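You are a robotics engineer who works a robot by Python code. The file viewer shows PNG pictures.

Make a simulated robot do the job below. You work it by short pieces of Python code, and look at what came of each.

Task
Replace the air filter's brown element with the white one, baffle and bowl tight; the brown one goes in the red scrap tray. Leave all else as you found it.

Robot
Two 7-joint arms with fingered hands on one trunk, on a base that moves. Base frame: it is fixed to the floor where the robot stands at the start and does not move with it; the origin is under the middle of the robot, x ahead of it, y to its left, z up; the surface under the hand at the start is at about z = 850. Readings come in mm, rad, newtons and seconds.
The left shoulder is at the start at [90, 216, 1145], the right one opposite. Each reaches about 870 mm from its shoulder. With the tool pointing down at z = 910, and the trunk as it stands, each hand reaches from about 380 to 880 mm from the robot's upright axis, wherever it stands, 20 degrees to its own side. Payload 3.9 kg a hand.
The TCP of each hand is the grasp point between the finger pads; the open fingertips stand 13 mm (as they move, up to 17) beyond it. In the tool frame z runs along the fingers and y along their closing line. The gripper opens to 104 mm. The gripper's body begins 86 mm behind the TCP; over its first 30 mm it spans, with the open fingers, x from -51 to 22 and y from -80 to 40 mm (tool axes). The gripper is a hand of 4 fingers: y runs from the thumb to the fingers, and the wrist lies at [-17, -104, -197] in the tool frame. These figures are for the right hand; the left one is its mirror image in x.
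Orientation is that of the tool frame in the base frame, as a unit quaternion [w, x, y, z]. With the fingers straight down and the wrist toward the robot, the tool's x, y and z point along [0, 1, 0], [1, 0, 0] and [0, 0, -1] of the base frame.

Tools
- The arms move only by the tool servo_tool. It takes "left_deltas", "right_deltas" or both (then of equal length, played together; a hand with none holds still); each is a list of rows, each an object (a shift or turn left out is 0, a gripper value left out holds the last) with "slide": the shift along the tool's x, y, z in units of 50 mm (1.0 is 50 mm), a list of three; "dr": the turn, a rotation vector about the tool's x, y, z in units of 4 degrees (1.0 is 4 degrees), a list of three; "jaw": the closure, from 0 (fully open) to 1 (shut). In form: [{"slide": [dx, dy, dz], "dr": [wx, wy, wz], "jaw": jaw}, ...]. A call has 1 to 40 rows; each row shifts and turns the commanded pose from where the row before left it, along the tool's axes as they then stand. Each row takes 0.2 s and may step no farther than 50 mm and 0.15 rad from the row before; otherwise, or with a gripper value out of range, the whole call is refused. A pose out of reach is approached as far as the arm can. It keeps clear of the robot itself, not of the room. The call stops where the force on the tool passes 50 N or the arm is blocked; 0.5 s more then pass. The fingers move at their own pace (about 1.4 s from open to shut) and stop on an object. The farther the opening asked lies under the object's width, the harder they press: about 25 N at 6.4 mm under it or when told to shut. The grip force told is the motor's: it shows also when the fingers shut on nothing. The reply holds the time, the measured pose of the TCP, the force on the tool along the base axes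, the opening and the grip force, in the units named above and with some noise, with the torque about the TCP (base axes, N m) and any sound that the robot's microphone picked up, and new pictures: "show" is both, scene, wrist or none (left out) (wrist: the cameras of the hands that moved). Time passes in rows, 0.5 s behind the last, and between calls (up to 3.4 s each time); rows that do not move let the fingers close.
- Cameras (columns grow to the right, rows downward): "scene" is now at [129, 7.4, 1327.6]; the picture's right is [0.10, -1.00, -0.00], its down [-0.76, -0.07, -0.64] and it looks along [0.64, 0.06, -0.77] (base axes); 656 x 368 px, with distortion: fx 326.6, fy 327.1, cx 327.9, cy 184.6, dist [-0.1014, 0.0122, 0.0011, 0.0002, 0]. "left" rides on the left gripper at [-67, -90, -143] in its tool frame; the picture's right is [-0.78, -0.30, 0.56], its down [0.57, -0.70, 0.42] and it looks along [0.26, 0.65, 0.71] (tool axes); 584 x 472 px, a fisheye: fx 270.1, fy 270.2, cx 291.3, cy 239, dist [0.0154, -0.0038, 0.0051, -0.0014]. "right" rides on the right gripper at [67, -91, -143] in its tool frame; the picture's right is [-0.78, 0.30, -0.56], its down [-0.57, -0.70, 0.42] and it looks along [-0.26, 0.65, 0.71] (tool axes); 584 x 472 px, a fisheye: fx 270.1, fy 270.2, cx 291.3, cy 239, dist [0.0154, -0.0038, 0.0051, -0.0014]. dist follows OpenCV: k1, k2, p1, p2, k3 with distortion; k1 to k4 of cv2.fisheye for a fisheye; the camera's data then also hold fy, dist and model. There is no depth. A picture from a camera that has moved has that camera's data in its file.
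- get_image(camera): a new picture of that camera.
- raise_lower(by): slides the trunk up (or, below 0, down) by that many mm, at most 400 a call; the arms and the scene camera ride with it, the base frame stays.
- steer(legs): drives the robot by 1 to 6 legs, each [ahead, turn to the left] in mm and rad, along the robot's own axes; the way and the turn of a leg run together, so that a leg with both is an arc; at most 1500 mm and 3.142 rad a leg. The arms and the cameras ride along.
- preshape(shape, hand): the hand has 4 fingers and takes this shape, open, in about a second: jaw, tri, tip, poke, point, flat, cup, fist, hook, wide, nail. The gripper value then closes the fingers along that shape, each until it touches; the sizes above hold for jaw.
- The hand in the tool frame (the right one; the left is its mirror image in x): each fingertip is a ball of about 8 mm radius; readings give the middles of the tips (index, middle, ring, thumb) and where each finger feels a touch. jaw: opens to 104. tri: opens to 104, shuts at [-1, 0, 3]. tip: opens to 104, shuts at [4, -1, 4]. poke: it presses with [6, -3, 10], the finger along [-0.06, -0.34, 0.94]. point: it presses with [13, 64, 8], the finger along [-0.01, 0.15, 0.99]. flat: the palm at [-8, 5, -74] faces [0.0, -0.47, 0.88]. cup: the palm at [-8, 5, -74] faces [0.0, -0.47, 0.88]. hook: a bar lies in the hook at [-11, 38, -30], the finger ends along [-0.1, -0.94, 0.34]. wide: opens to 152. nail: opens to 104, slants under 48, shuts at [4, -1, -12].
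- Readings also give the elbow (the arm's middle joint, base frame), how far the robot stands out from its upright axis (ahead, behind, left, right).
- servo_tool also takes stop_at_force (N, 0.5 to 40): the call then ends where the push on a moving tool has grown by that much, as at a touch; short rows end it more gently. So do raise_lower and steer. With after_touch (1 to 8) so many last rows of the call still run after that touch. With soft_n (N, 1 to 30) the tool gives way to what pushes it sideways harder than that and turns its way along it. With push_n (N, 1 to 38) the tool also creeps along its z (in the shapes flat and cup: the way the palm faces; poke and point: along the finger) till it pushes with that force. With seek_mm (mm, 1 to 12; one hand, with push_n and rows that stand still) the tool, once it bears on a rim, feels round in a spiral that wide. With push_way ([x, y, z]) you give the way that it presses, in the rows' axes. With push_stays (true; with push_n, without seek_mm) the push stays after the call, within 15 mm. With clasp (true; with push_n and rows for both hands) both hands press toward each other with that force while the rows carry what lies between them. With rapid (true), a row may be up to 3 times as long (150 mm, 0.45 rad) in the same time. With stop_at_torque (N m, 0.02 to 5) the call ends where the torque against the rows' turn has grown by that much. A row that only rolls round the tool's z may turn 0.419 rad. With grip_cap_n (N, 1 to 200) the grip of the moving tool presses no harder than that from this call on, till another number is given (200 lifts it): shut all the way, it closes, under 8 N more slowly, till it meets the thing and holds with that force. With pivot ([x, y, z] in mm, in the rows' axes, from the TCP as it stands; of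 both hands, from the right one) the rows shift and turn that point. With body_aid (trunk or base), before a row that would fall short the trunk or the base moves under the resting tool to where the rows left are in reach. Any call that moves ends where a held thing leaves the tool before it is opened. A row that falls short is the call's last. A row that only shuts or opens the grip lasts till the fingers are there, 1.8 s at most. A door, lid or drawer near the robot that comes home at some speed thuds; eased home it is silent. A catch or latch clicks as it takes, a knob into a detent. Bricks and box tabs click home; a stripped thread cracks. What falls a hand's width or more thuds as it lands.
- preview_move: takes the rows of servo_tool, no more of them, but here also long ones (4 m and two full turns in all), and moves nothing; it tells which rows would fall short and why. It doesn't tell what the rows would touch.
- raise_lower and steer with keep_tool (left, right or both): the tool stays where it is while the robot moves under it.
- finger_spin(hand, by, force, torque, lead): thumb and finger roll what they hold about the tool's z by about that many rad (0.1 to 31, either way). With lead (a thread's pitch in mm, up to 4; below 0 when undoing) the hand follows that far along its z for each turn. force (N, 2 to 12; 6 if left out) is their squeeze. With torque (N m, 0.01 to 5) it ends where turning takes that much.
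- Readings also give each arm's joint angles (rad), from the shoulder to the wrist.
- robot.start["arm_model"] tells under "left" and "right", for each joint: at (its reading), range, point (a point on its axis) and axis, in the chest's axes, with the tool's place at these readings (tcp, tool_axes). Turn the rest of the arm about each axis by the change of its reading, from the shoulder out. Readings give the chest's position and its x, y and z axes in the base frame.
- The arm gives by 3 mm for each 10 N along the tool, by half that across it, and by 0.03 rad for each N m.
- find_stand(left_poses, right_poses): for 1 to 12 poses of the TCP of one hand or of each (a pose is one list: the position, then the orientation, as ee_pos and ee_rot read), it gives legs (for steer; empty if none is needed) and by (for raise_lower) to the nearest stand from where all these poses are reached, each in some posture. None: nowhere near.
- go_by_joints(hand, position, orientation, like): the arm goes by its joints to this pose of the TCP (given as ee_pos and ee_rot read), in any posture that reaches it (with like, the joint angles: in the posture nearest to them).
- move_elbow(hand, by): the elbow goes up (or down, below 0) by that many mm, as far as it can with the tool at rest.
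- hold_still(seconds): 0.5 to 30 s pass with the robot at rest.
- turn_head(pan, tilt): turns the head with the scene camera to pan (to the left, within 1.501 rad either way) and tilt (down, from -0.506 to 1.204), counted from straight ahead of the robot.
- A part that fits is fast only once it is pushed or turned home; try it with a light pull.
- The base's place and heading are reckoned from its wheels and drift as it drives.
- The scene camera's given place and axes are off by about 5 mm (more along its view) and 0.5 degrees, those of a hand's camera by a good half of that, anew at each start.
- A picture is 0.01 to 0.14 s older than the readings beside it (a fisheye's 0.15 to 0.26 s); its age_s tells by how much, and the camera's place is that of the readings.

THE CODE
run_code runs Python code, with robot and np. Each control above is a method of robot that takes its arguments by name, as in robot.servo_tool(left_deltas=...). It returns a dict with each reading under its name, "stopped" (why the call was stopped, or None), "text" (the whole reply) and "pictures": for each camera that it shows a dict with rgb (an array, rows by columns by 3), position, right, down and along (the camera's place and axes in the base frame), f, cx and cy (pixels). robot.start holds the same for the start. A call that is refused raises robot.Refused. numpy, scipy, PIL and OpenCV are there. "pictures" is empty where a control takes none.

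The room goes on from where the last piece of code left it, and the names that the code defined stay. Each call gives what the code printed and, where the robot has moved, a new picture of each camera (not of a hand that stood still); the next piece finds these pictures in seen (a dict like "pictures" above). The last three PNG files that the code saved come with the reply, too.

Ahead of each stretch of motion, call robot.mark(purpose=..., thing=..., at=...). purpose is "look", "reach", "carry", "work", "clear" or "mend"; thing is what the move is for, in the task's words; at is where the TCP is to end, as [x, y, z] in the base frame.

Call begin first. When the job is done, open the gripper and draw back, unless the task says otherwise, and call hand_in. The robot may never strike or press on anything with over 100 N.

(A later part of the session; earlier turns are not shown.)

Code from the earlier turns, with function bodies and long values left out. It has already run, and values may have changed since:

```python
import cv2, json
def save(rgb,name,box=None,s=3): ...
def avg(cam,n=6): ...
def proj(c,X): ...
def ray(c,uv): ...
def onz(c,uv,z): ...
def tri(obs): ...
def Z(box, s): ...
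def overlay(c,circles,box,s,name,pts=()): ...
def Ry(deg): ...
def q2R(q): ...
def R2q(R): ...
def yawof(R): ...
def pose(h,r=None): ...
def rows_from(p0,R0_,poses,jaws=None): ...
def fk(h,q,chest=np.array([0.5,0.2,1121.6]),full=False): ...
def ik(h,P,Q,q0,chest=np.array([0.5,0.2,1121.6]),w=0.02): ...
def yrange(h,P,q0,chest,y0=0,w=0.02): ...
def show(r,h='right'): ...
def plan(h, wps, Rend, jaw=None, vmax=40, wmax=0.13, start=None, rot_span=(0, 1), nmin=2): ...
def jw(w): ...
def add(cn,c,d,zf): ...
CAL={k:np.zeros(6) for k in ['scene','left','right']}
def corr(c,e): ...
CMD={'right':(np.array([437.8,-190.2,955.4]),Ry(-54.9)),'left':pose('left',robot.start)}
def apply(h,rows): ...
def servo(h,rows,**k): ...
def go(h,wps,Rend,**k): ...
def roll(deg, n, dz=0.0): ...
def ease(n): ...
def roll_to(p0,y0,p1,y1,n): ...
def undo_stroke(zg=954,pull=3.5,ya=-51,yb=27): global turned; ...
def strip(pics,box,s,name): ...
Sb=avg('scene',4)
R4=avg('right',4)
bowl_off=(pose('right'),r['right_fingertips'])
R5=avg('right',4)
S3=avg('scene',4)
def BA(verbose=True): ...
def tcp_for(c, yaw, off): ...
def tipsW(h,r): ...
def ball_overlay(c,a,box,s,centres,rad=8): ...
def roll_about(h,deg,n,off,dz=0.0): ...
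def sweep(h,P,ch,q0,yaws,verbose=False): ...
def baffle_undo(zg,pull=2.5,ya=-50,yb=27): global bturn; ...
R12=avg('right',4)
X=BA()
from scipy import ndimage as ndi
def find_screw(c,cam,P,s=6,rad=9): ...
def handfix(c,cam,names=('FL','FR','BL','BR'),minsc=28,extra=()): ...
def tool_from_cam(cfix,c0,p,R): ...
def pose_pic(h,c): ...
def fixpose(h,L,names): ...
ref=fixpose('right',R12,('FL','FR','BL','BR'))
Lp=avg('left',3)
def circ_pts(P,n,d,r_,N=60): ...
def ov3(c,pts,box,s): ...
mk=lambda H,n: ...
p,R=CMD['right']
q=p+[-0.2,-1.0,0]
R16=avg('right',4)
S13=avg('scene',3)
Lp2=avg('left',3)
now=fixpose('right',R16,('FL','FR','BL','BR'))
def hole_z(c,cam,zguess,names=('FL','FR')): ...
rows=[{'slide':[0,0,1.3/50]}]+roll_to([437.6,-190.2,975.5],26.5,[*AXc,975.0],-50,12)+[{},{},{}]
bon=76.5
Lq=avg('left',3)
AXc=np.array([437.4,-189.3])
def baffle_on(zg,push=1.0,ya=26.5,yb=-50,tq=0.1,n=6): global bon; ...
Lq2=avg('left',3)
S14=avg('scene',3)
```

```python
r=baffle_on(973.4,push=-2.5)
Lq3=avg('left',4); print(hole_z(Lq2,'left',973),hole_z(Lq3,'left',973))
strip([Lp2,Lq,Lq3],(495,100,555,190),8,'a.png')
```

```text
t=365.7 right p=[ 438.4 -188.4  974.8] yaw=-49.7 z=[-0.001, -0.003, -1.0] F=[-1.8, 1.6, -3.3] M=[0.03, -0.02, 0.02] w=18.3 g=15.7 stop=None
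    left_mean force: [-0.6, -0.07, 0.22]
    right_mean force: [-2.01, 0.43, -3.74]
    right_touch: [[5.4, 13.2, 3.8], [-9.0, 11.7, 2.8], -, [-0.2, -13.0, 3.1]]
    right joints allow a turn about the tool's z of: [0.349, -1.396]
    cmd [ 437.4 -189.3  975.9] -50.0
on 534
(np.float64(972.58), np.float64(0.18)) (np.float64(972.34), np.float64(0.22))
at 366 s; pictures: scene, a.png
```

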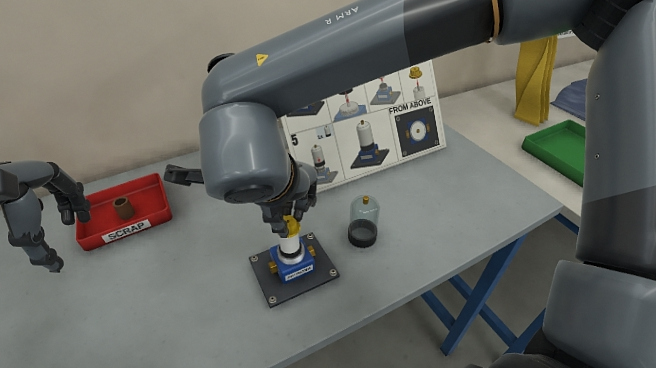

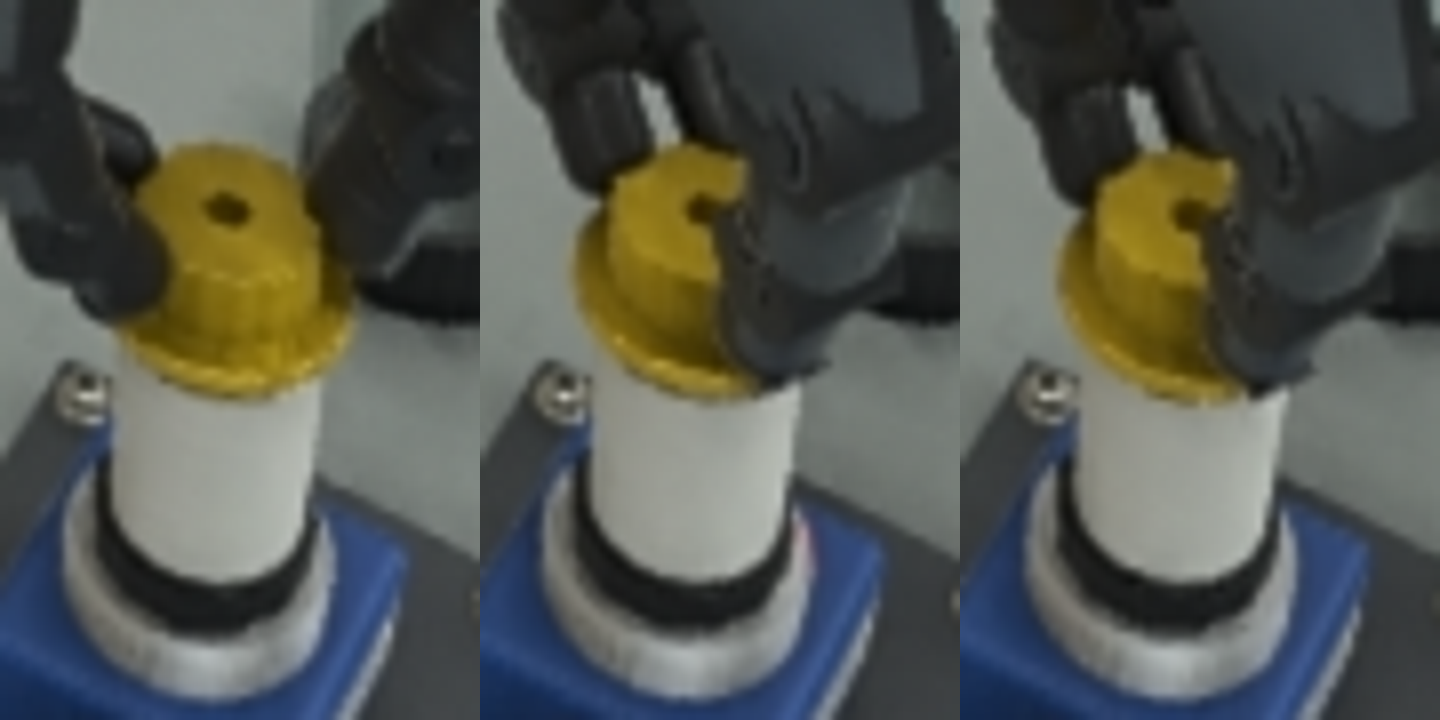

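```python
AXc=np.array([436.9,-189.2])
for i in range(10):
    r=baffle_on(974.5-(bon-76)/360,push=0.3)
    if r['stopped'] or r['right_moment'][2]>0.1: break
Lq4=avg('left',4); print(hole_z(Lq4,'left',971))
strip([Lq,Lq3,Lq4],(495,100,555,190),8,'a.png')
```

```text
t=371.3 right p=[ 438.6 -187.5  973.7] yaw=-49.6 z=[0.004, -0.011, -1.0] F=[-2.6, 1.1, 2.4] M=[-0.03, -0.05, 0.03] w=19.2 g=14.7 stop=None
    left_mean force: [0.17, 0.13, 0.15]
    right_mean force: [-1.92, 1.69, 2.12]
    right_touch: [[6.4, 13.2, 6.0], [-7.3, 10.9, 3.5], -, [-1.0, -13.5, 3.3]]
    right joints allow a turn about the tool's z of: [0.349, -1.396]
    cmd [ 436.9  -189.2   972.93] -50.0
on 610
t=376.5 right p=[ 436.5 -189.1  972.3] yaw=-49.8 z=[0.005, -0.002, -1.0] F=[-2.6, 2.0, -1.0] M=[0.05, 0.02, 0.03] w=20.8 g=15.0 stop=None
    left_mean force: [-0.12, -0.39, 0.38]
    right_mean force: [-2.17, 0.94, 0.15]
    right_touch: [[6.8, 12.5, 3.7], [-7.0, 11.9, 2.5], -, [1.2, -12.6, 2.8]]
    right joints allow a turn about the tool's z of: [0.349, -1.396]
    cmd [ 436.9  -189.2   972.72] -50.0
on 686
t=381.9 right p=[ 437.7 -189.9  972.4] yaw=-49.8 z=[0.008, -0.01, -1.0] F=[-1.8, -0.4, 0.3] M=[-0.06, -0.03, -0.01] w=20.8 g=15.1 stop=None
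    left_mean force: [0.02, 0.1, 0.02]
    right_mean force: [-0.91, -0.22, -0.07]
    right_touch: [[6.4, 14.1, 6.0], [-8.4, 9.6, 2.9], -, [-1.2, -12.7, 2.2]]
    right joints allow a turn about the tool's z of: [0.349, -1.396]
    cmd [ 436.9 -189.2  972.5] -50.0
on 763
t=387.4 right p=[ 437.5 -190.   972.2] yaw=-49.4 z=[0.002, -0.006, -1.0] F=[0.3, -1.2, 0.7] M=[-0.01, 0.02, 0.04] w=20.2 g=10.3 stop=None
    left_mean force: [0.05, 0.1, -0.12]
    right_mean force: [-0.08, -1.71, 0.52]
    right_touch: [[7.5, 12.6, 5.9], [-6.8, 10.9, 3.1], -, [0.6, -13.5, 1.8]]
    right joints allow a turn about the tool's z of: [0.349, -1.396]
    cmd [ 436.9  -189.2   972.29] -50.0
on 838
t=392.4 right p=[ 437.9 -189.7  971.9] yaw=-49.3 z=[0.005, -0.007, -1.0] F=[-1.5, 2.7, 1.5] M=[-0.03, -0.04, 0.01] w=19.9 g=15.4 stop=None
    left_mean force: [0.09, -0.69, 0.45]
    right_mean force: [-1.7, 1.66, 2.15]
    right_touch: [[6.1, 15.0, 6.3], [-9.3, 10.8, 2.9], -, [-0.7, -12.7, 3.3]]
    right joints allow a turn about the tool's z of: [0.349, -1.396]
    cmd [ 436.9  -189.2   972.08] -50.0
on 914
t=397.2 right p=[ 436.9 -190.3  971.4] yaw=-49.5 z=[0.002, -0.006, -1.0] F=[-1.7, 0.2, 0.6] M=[-0.06, 0.02, 0.03] w=22.2 g=15.0 stop=None
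    left_mean force: [0.35, -0.09, -0.23]
    right_mean force: [-2.2, 1.0, -0.16]
    right_touch: [[5.5, 13.1, 5.5], [-7.4, 16.4, 12.2], -, [0.3, -14.1, 3.1]]
    right joints allow a turn about the tool's z of: [0.349, -1.396]
    cmd [ 436.9  -189.2   971.87] -50.0
on 990
t=402.0 right p=[ 437.4 -190.   970.9] yaw=-49.9 z=[0.003, -0.009, -1.0] F=[2.3, 0.4, 2.2] M=[-0.12, -0.12, 0.03] w=20.5 g=15.2 stop=None
    left_mean force: [-0.26, -0.1, 0.17]
    right_mean force: [2.18, -0.07, 3.13]
    right_touch: [[6.6, 14.8, 6.8], [-7.3, 16.6, 13.4], -, [-0.2, -13.8, 2.7]]
    right joints allow a turn about the tool's z of: [0.349, -1.396]
    cmd [ 436.9  -189.2   971.66] -50.0
on 1067
t=406.8 right p=[ 438.8 -189.4  969.9] yaw=-49.5 z=[0.003, -0.008, -1.0] F=[-0.2, 1.1, -0.1] M=[-0.07, -0.05, 0.06] w=21.6 g=15.1 stop=None
    left_mean force: [0.19, -0.27, 0.38]
    right_mean force: [-1.06, -0.03, 0.31]
    right_touch: [[6.0, 13.7, 7.4], [-7.2, 16.5, 12.9], -, [0.8, -14.1, 3.5]]
    right joints allow a turn about the tool's z of: [0.349, -1.396]
    cmd [ 436.9  -189.2   971.45] -50.0
on 1143
t=412.1 right p=[ 437.8 -189.7  970.3] yaw=-49.5 z=[0.002, -0.006, -1.0] F=[-1.9, 1.3, 2.1] M=[-0.08, -0.05, 0.0] w=21.9 g=15.2 stop=None
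    left_mean force: [-0.24, -0.16, 0.08]
    right_mean force: [-1.36, 1.53, 2.1]
    right_touch: [[5.9, 15.8, 7.7], [-6.7, 18.6, 12.3], -, [-0.3, -13.5, 2.5]]
    right joints allow a turn about the tool's z of: [0.349, -1.396]
    cmd [ 436.9  -189.2   971.24] -50.0
on 1219
t=417.1 right p=[ 438.1 -191.5  970.6] yaw=-49.5 z=[0.001, -0.008, -1.0] F=[-0.8, -0.7, 0.2] M=[-0.07, -0.06, 0.04] w=21.5 g=15.4 stop=None
    left_mean force: [0.35, -0.11, 0.35]
    right_mean force: [-1.29, -1.37, 0.62]
    right_touch: [[6.2, 15.3, 8.2], [-6.9, 16.2, 12.9], -, [1.2, -14.3, 2.7]]
    right joints allow a turn about the tool's z of: [0.349, -1.396]
    cmd [ 436.9  -189.2   971.03] -50.0
on 1295
(np.float64(970.8), np.float64(0.1))
at 417 s; pictures: scene, right, a.png
```

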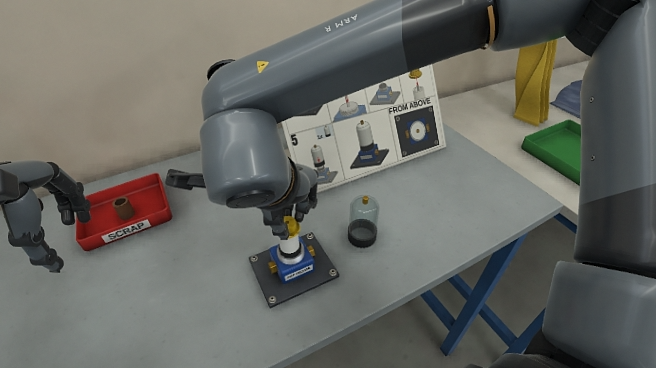

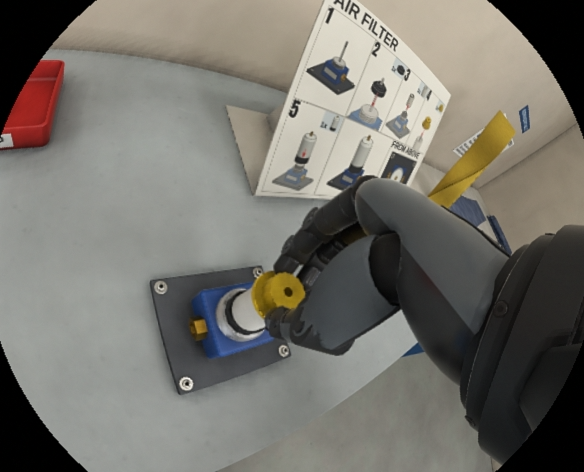

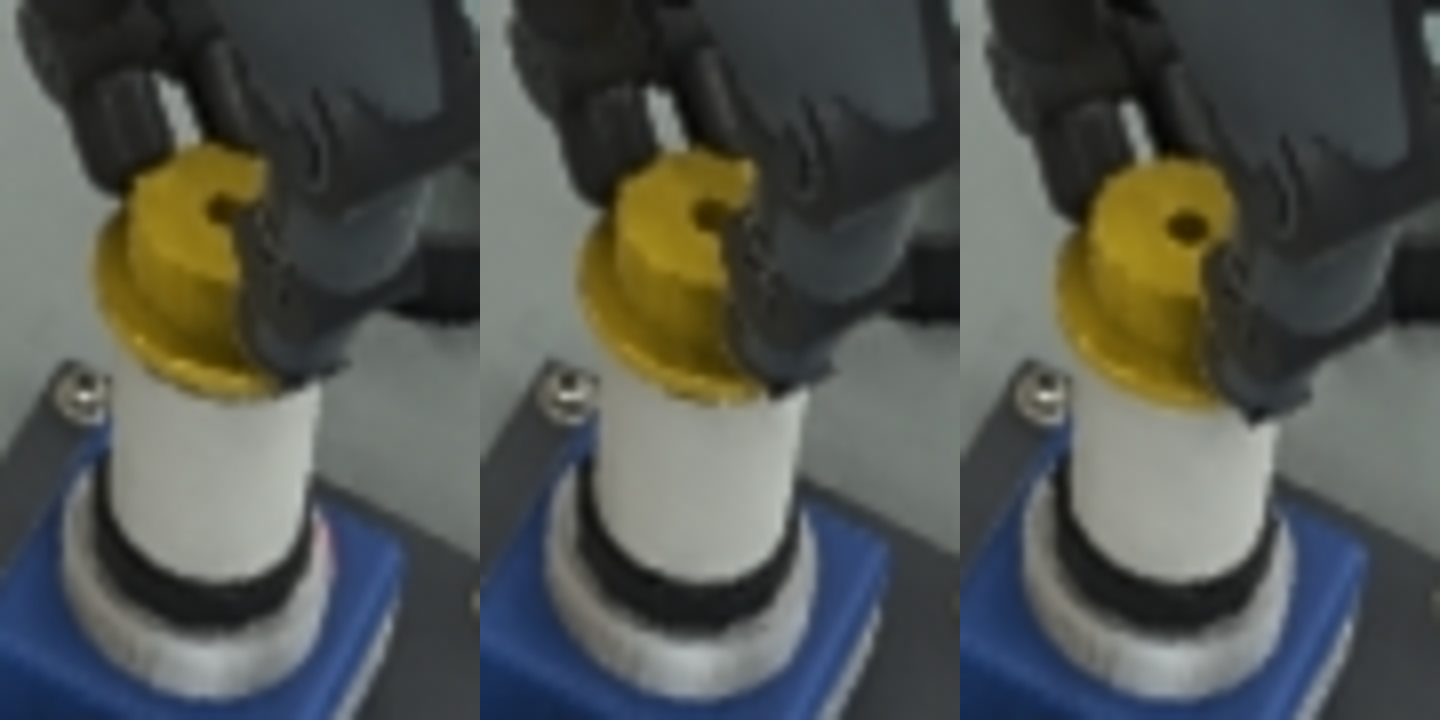

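```python
for i in range(4):
    r=baffle_on(972.3-0.15*i,push=0.2,tq=0.09,n=10)
    if r['stopped'] or r['right_moment'][2]>0.1: break
print(r['right_fingertips'])
R17=avg('right',3)
Lq5=avg('left',4); print(hole_z(Lq5,'left',970))
strip([Lq3,Lq4,Lq5],(495,100,555,190),8,'a.png')
```

```text
t=423.2 right p=[ 438.7 -188.6  971.3] yaw=-49.3 z=[-0.001, -0.009, -1.0] F=[0.1, -1.1, -0.2] M=[-0.07, 0.03, 0.0] w=21.4 g=9.8 stop=None
    left_mean force: [-0.26, -0.17, 0.18]
    right_mean force: [-0.4, 0.7, -0.16]
    right_touch: [[5.5, 15.0, 7.5], [-7.2, 18.6, 12.7], -, [0.0, -14.8, 3.4]]
    right joints allow a turn about the tool's z of: [0.349, -1.396]
    cmd [ 436.9 -189.2  972.1] -50.0
on 1370
t=428.9 right p=[ 437.8 -189.2  972.5] yaw=-49.5 z=[0.004, -0.005, -1.0] F=[-1.4, 0.7, -0.2] M=[0.05, 0.01, 0.04] w=19.0 g=14.8 stop=None
    left_mean force: [0.17, -0.12, -0.28]
    right_mean force: [-2.21, 1.51, 0.58]
    right_touch: [[6.4, 12.6, 3.4], [-8.2, 9.7, 4.2], -, [-1.0, -13.8, 2.3]]
    right joints allow a turn about the tool's z of: [0.349, -1.396]
    cmd [ 436.9  -189.2   971.95] -50.0
on 1446
t=434.9 right p=[ 437.3 -188.9  972.2] yaw=-49.1 z=[-0.002, -0.007, -1.0] F=[-0.5, 1.0, -0.3] M=[0.01, 0.0, 0.04] w=19.5 g=14.9 stop=None
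    left_mean force: [0.13, -0.24, 0.15]
    right_mean force: [-1.28, 1.21, -0.07]
    right_touch: [[6.0, 12.7, 4.1], [-7.7, 11.4, 2.7], -, [-1.3, -14.7, 2.4]]
    right joints allow a turn about the tool's z of: [0.349, -1.396]
    cmd [ 436.9 -189.2  971.8] -50.0
on 1522
t=440.3 right p=[ 436.9 -189.1  971.3] yaw=-37.0 z=[0.002, -0.008, -1.0] F=[0.6, 0.8, -0.3] M=[0.04, 0.0, 0.2] w=18.8 g=15.3 stop=stopped in row 16 (right hand): the torque grew by the amount asked; the commanded pose is now the measured one
    right_touch: [[5.8, 14.1, 4.1], [-9.7, 11.4, 4.1], -, [-0.1, -12.6, 3.5]]
    right joints allow a turn about the tool's z of: [0.524, -1.222]
    stopped in row 16 (right hand): the torque grew by the amount asked; the commanded pose is now the measured one
    cmd [ 436.9 -189.1  971.3] -37.0
on 1586
[[8.1, 17.7, 3.9], [-11.3, 14.9, 3.7], [-30.1, -2.8, -63.9], [-1.6, -19.6, 2.9]]
(np.float64(969.64), np.float64(0.02))
at 440 s; pictures: scene, right, a.png
```

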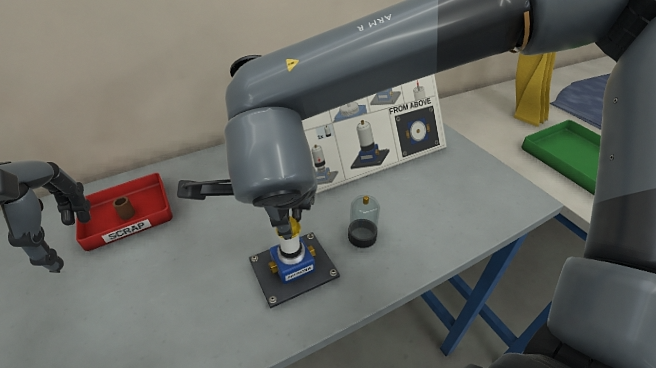

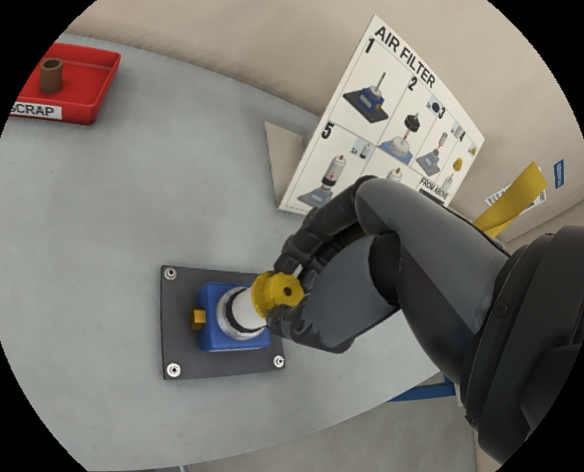

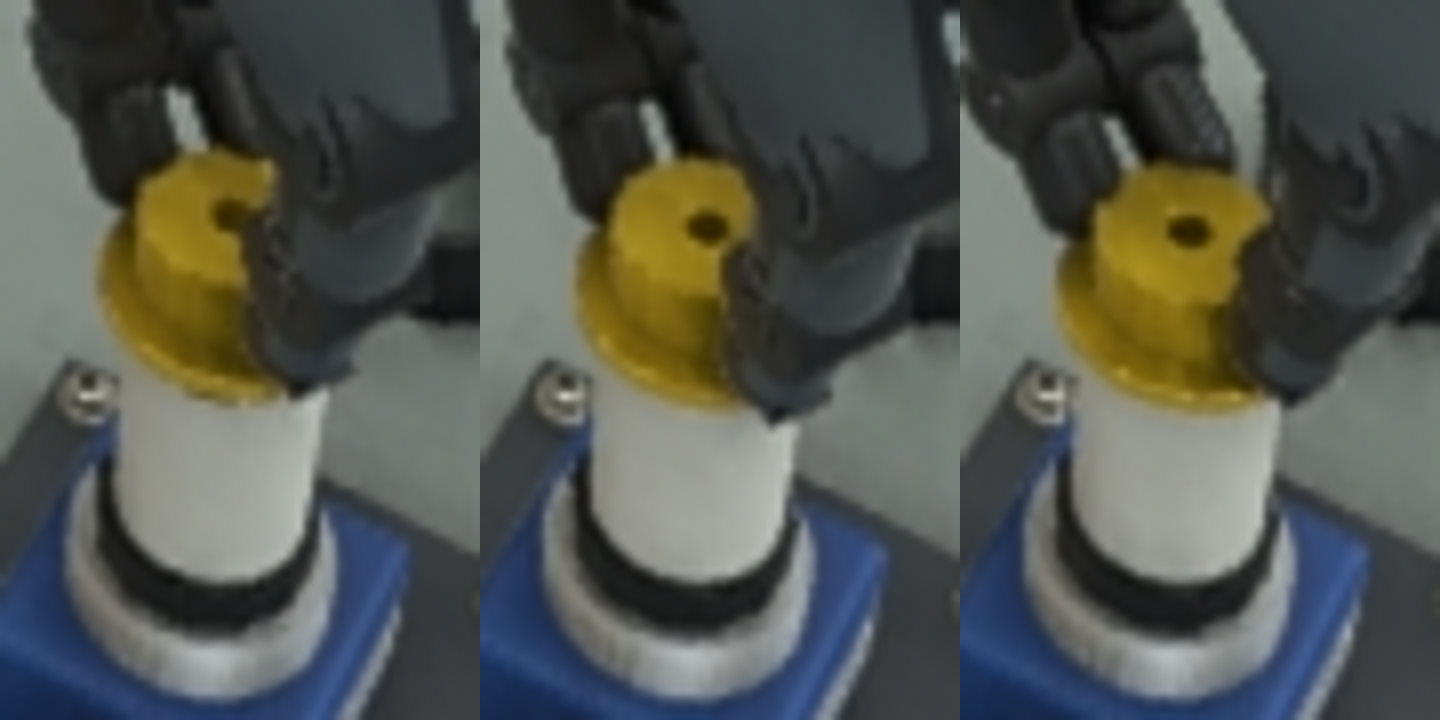

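```python
S15=avg('scene',3)
c=corr(S15,CAL['scene']); BP=np.array([426.3,-335.3])
overlay(c,[(*BP,850,27),(*BP,866,27),(*BP,955,5)],(335,185,395,255),10,'b.png')
robot.mark(purpose="clear", thing="baffle, tight", at=[436.9,-189.1,1005])
p,R=CMD['right']
r=servo('right',[{'jaw':jw(40)}])
robot.mark(purpose="reach", thing="bowl", at=[*BP,907.5])
rows=go('right',[[p[0],p[1],1000],[434,-235,1018],[428,-315,1008],[*BP,982]],Ry(5),vmax=32,rot_span=(0.1,0.95))
rows[2]['jaw']=jw(76)
r=servo('right',rows+[{},{}],grip_cap_n=200)
R18=avg('right',3); S16=avg('scene',4)
overlay(corr(R18,CAL['right']),[(*BP,850,27),(*BP,866,27),(*BP,955,5)],(190,240,350,400),6,'a.png')
strip([S3,S16],(265,200,315,275),10,'c.png')
print(hole_z(S16,'scene',970,('FL','FR','BL','BR')),hole_z(S3,'scene',970,('FL','FR','BL','BR')))
```

```text
t=441.7 right p=[ 436.5 -191.1  970.7] yaw=-37.2 z=[-0.0, -0.004, -1.0] F=[0.0, -0.5, -0.7] M=[-0.03, 0.02, -0.01] w=39.6 g=0.1 stop=None
    left_mean force: [0.2, -0.16, 0.11]
    right_mean force: [0.49, 0.7, 0.33]
    right joints allow a turn about the tool's z of: [0.524, -1.222]
    cmd [ 436.9 -189.1  971.3] -37.0
t=444.0 right p=[ 427.6 -334.4  980.6] yaw=4.6 z=[-0.003, 0.008, -1.0] F=[0.8, -1.1, 0.3] M=[-0.02, 0.0, -0.03] w=76.4 g=0.0 stop=None
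    left_mean force: [0.3, -0.13, 0.09]
    right_mean force: [-0.65, -0.04, 0.16]
    right joints allow a turn about the tool's z of: [5.934, 0.0]
    cmd [ 426.3 -335.3  982. ] 5.0
(np.float64(971.28), np.float64(0.28)) (np.float64(971.68), np.float64(0.36))
at 444 s; pictures: scene, right, b.png, a.png, c.png
```

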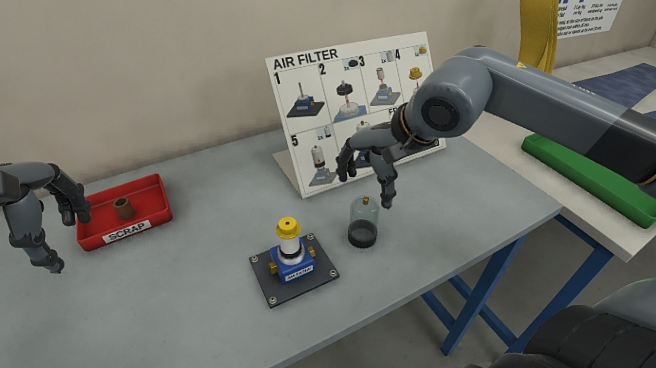

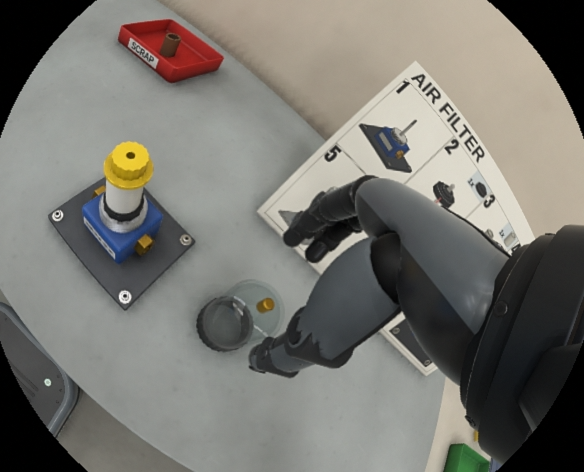

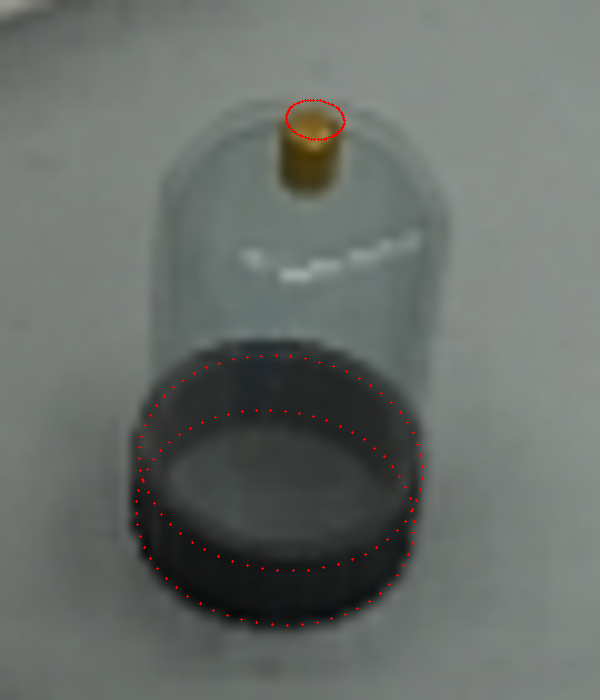

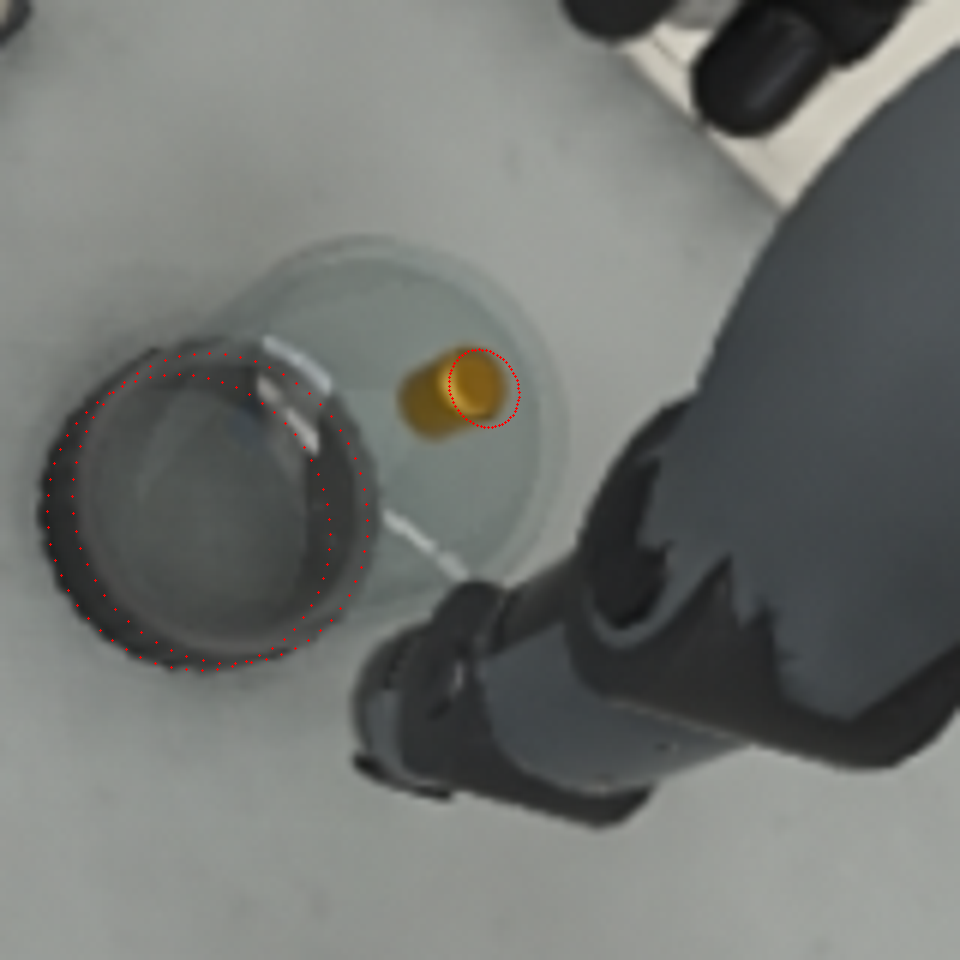

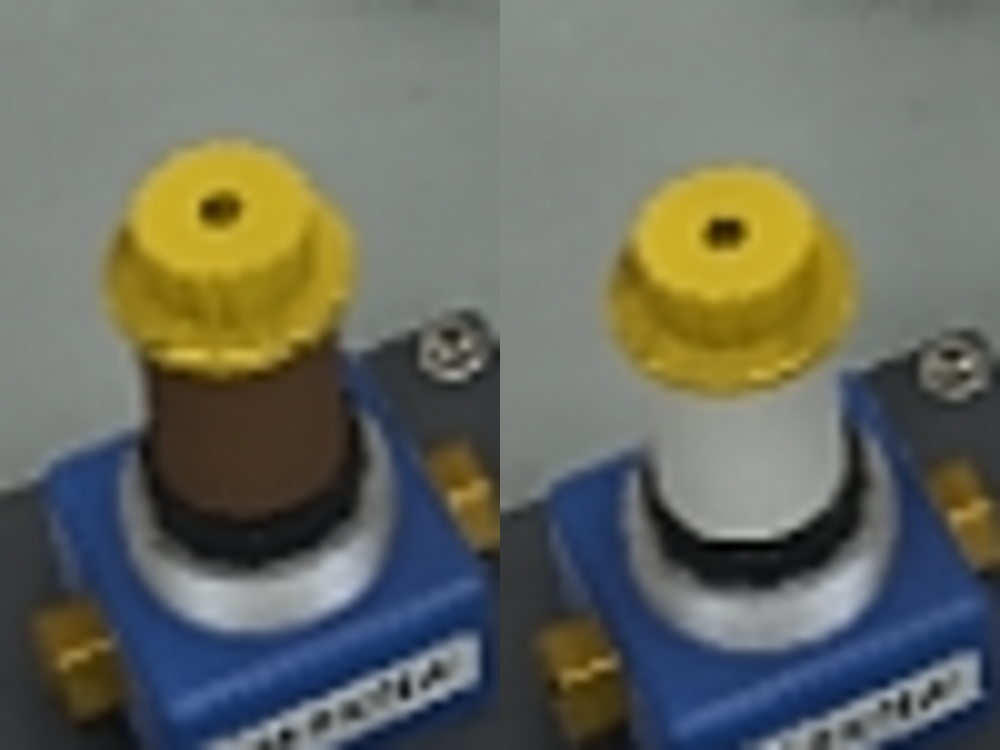

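```python
CMD['right']=(np.array([427.2,-334.7,981.0]),Ry(4.8))
rows=go('right',[[426.6,-335.0,908]],Ry(4.8),vmax=22)
rows[-2]['jaw']=jw(62)
r=servo('right',rows+[{},{'jaw':1.0},{},{},{}])
print(r['right_fingertips'])
R19=avg('right',4); print(fixpose('right',R19,('FL','FR','BR')),fixpose('right',R5,('FL','FR','BR')))
strip([R5,R19],(205,225,345,365),5,'a.png')
```

```text
t=447.1 right p=[ 425.4 -336.7  906.9] yaw=4.6 z=[-0.003, 0.006, -1.0] F=[0.1, -0.6, 0.3] M=[-0.03, -0.03, -0.02] w=40.6 g=25.0 stop=None
    left_mean force: [-0.04, 0.1, -0.19]
    right_mean force: [0.05, -0.08, -0.1]
    right_touch: [[8.3, 24.8, 4.4], [-8.5, 24.0, 4.6], -, [-0.7, -25.6, 2.8]]
    right joints allow a turn about the tool's z of: [5.934, 0.0]
    cmd [ 426.6 -335.   908. ] 4.8
[[8.4, 29.3, 3.8], [-10.4, 28.3, 3.4], [-30.9, -7.5, -60.7], [-1.9, -31.1, 3.2]]
   FL (64, array([ 45.38, 166.9 ]))
   FR (70, array([125.22, 268.25]))
   BR (43, array([204.8 , 201.77]))
   cam shift [ 0.98 -1.46  0.08] rot [-0.83 -0.59  0.73] mrad; res [-0.05  0.09  0.11  0.02 -0.01 -0.13]
   FL (66, array([ 46.02, 168.22]))
   FR (70, array([126.05, 270.37]))
   BR (45, array([205.93, 204.08]))
   cam shift [ 0.14 -0.78  0.04] rot [-0.56 -0.44  1.92] mrad; res [-0.08  0.08  0.22  0.13 -0.16 -0.27]
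[ 426.41 -336.65  906.69] [ 427.36 -334.85  906.85]
at 447 s; pictures: scene, right, a.png
```

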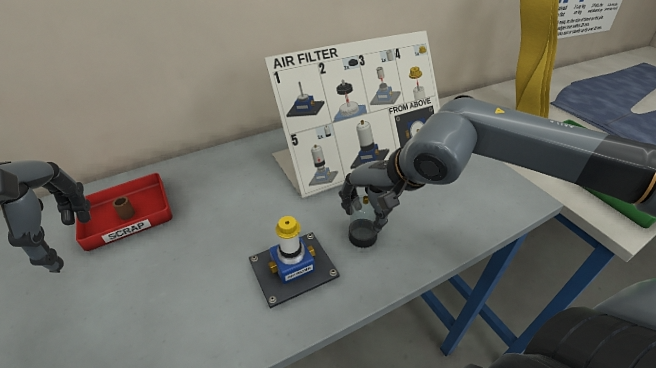

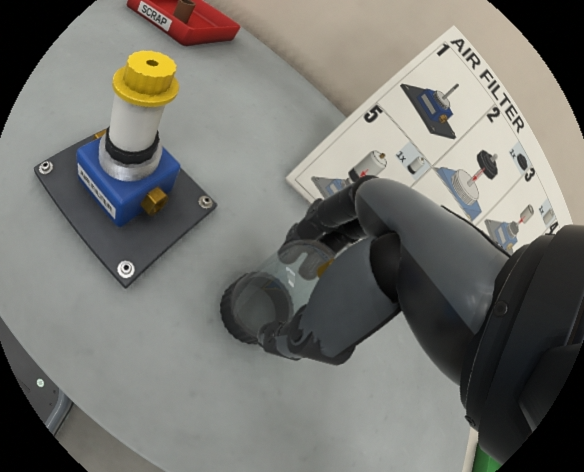

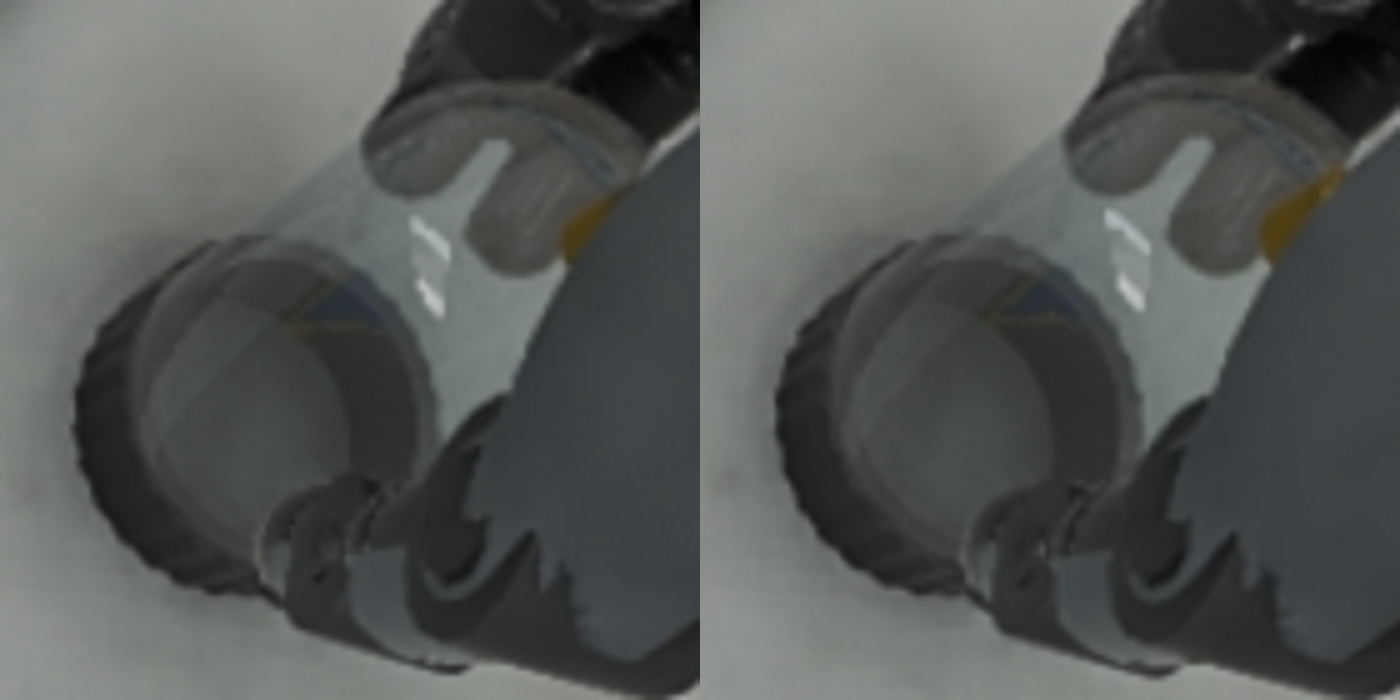

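```python
refb=fixpose('right',R4,('FL','FR','BL')); print('ref',refb,pose_pic('right',R4)[0],bowl_off[0][0])
robot.mark(purpose="carry", thing="bowl: over the element on to its thread", at=[437.8,-189.4,958])
CMD['right']=(np.array([426.0,-336.0,907.0]),Ry(4.7))
rows=go('right',[[426,-334,975],[429,-300,1038],[435,-225,1052],[438,-189.4,1038]],Ry(26.8),vmax=34,rot_span=(0.1,0.9))+[{},{},{}]
r=servo('right',rows)
R20=avg('right',4); now=fixpose('right',R20,('FL','FR','BL','BR')); print('now',now,now-refb)
S17=avg('scene',3); Lr=avg('left',3)
strip([R19,R20],(205,225,345,365),5,'a.png'); save(S17['rgb'],'b.png',(255,150,325,280),8); save(Lr['rgb'],'c.png',(480,50,570,200),7)
```

```text
FL (70, array([161.69, 285.73]))
   FR (57, array([219.42, 393.97]))
   BL (44, array([238.74, 255.9 ]))
   cam shift [-0.92 -0.57 -2.04] rot [-0.47  0.38  2.23] mrad; res [ 0.02  0.54  0.05 -0.2  -0.15 -0.37]
ref [ 439.44 -188.27  962.87] [ 440.37 -187.88  964.94] [ 437.5 -189.4  962.2]
t=450.0 right p=[ 436.8 -188.5 1041.3] yaw=26.9 z=[-0.004, 0.005, -1.0] F=[-0.5, 0.7, -1.4] M=[0.0, 0.0, -0.02] w=39.8 g=25.1 stop=None
    left_mean force: [-0.18, -0.21, 0.37]
    right_mean force: [0.21, 0.14, -0.92]
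    right_touch: [[7.7, 24.5, 4.4], [-9.6, 23.7, 3.2], -, [-0.5, -25.5, 2.9]]
    right joints allow a turn about the tool's z of: [1.745, 0.0]
    cmd [ 438.  -189.4 1038. ] 26.8
   FL (70, array([154.07, 303.27]))
   FR (68, array([199.6 , 387.83]))
   BL (47, array([216.48, 277.23]))
   BR (49, array([257.22, 350.99]))
   cam shift [-0.66 -0.39 -0.38] rot [-0.02  0.08  0.08] mrad; res [ 0.18  0.38 -0.18 -0.08  0.   -0.4  -0.02  0.11]
now [ 437.04 -188.46 1040.97] [-2.39 -0.2  78.1 ]
at 450 s; pictures: scene, right, a.png, b.png, c.png
```

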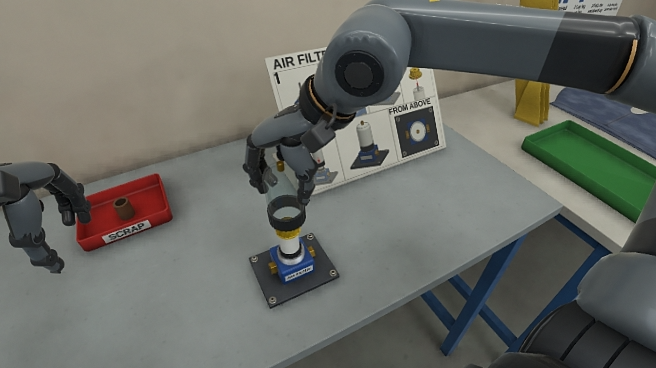

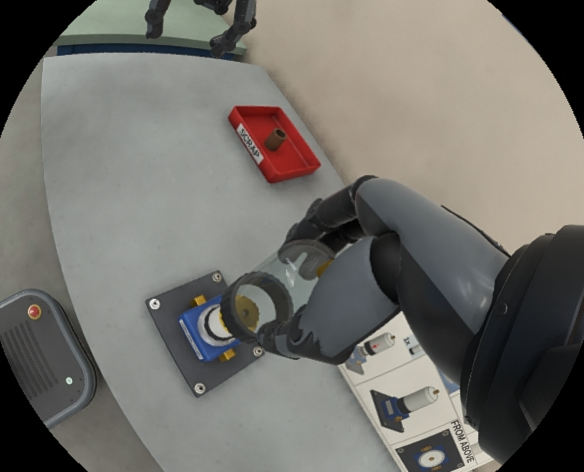

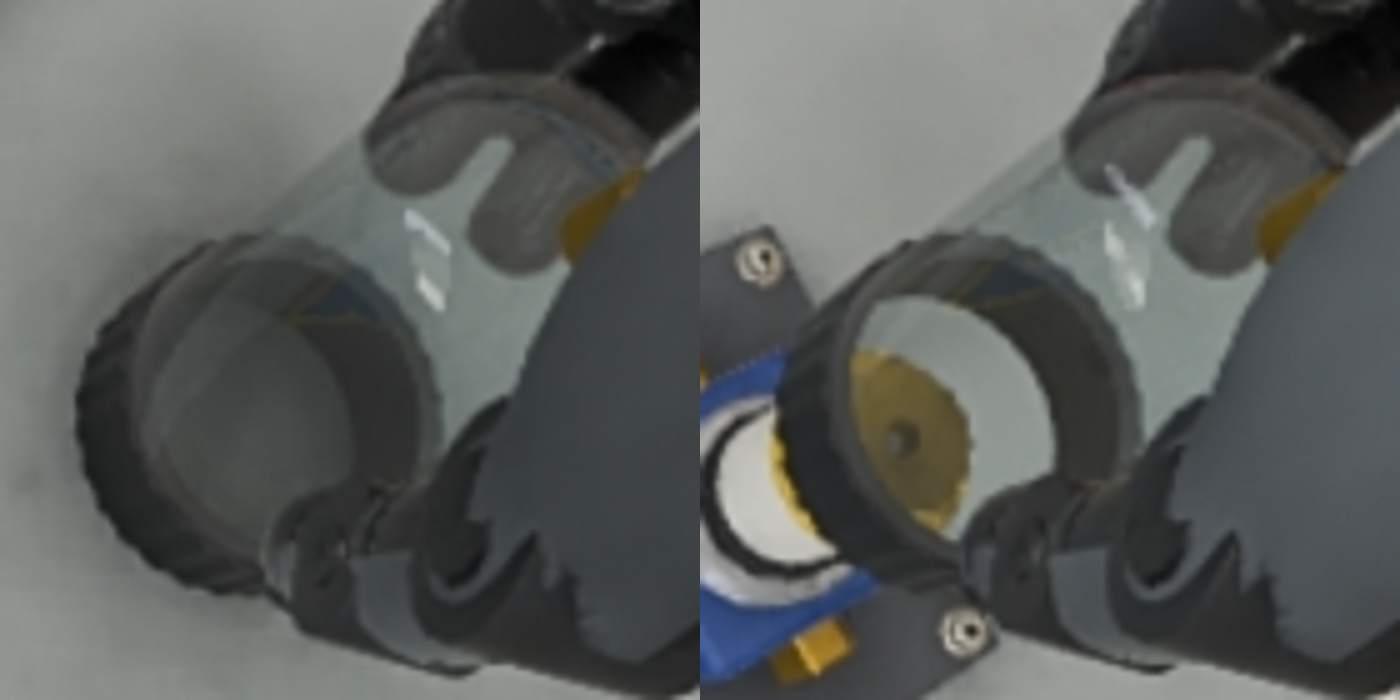

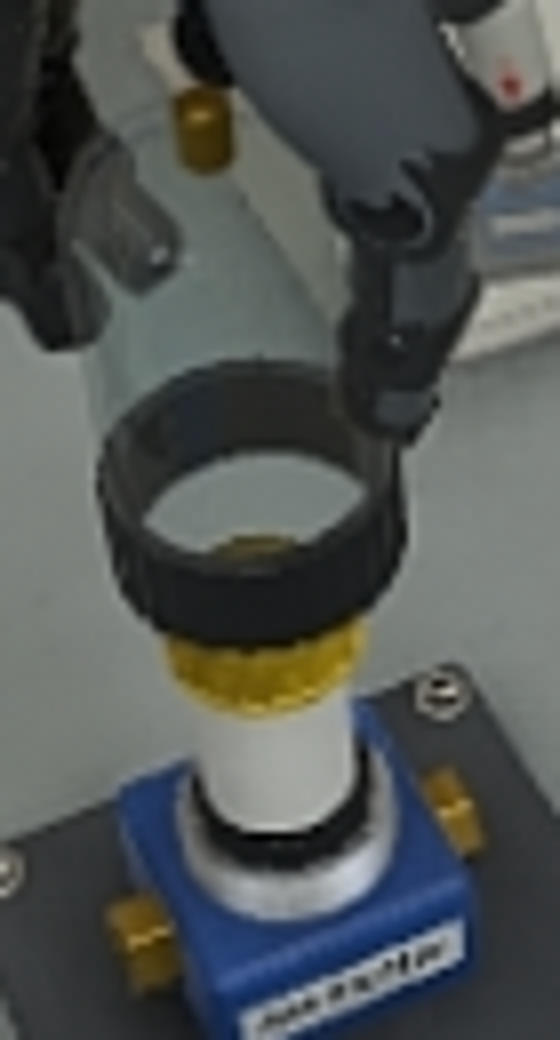

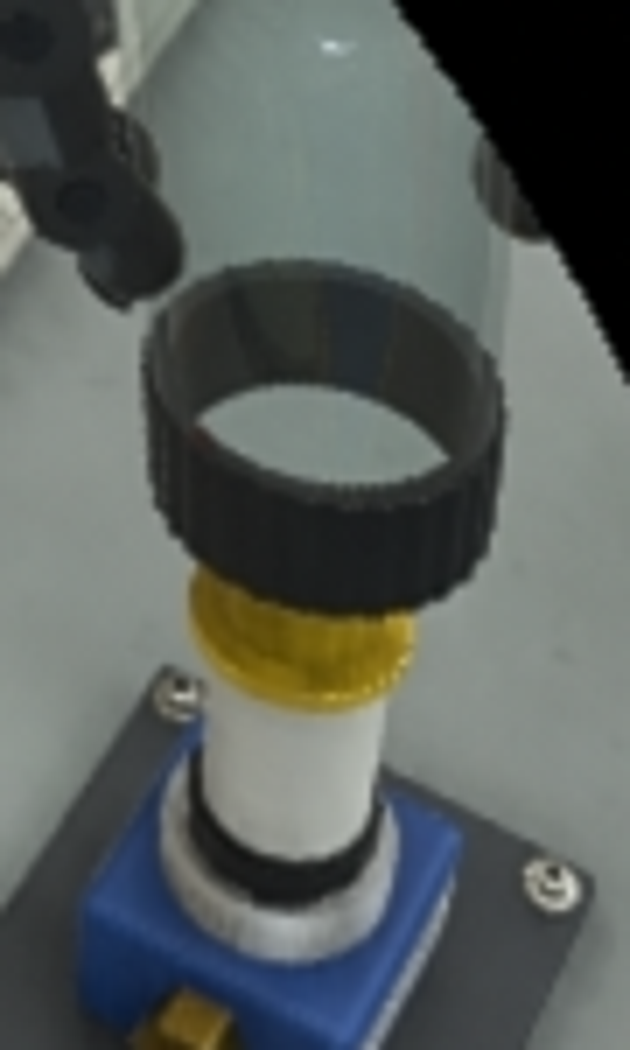

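```python
CMD['right']=(now.copy(),CMD['right'][1])
p,R=CMD['right']; q=np.array([438.9,-188.5])
rows=rows_from(p,R,[([*q,z],R) for z in [1036]+list(np.linspace(1031,971,13))])+[{},{}]
r=servo('right',rows,stop_at_force=5)
R21=avg('right',4); now=fixpose('right',R21,('FL','FR','BL')); print('now',now,now-refb)
S18=avg('scene',3); Lr=avg('left',3)
strip([R4,R21],(195,235,345,365),5,'a.png'); strip([Sb,S18],(262,190,318,280),9,'b.png'); save(Lr['rgb'],'c.png',(485,80,565,200),8)
```

```text
t=453.4 right p=[ 438.8 -188.8  971. ] yaw=26.9 z=[-0.004, 0.005, -1.0] F=[-0.1, 1.3, 0.1] M=[0.02, 0.02, 0.02] w=39.8 g=25.4 stop=None
    left_mean force: [0.68, 0.08, -0.44]
    right_mean force: [-0.16, 0.45, -1.13]
    right_touch: [[7.5, 25.6, 3.4], [-9.0, 24.4, 3.9], -, [-1.9, -26.1, 3.1]]
    right joints allow a turn about the tool's z of: [1.571, 0.0]
    cmd [ 438.9 -188.5  971. ] 26.8
   FL (70, array([160.27, 287.93]))
   FR (62, array([217.23, 393.15]))
   BL (36, array([235.7 , 258.08]))
   cam shift [ 0.01 -1.22 -0.54] rot [-0.42 -0.46  0.64] mrad; res [ 0.14  0.42 -0.13 -0.06  0.   -0.37]
now [ 439.52 -188.78  969.93] [ 0.08 -0.52  7.06]
at 453 s; pictures: scene, right, a.png, b.png, c.png
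```

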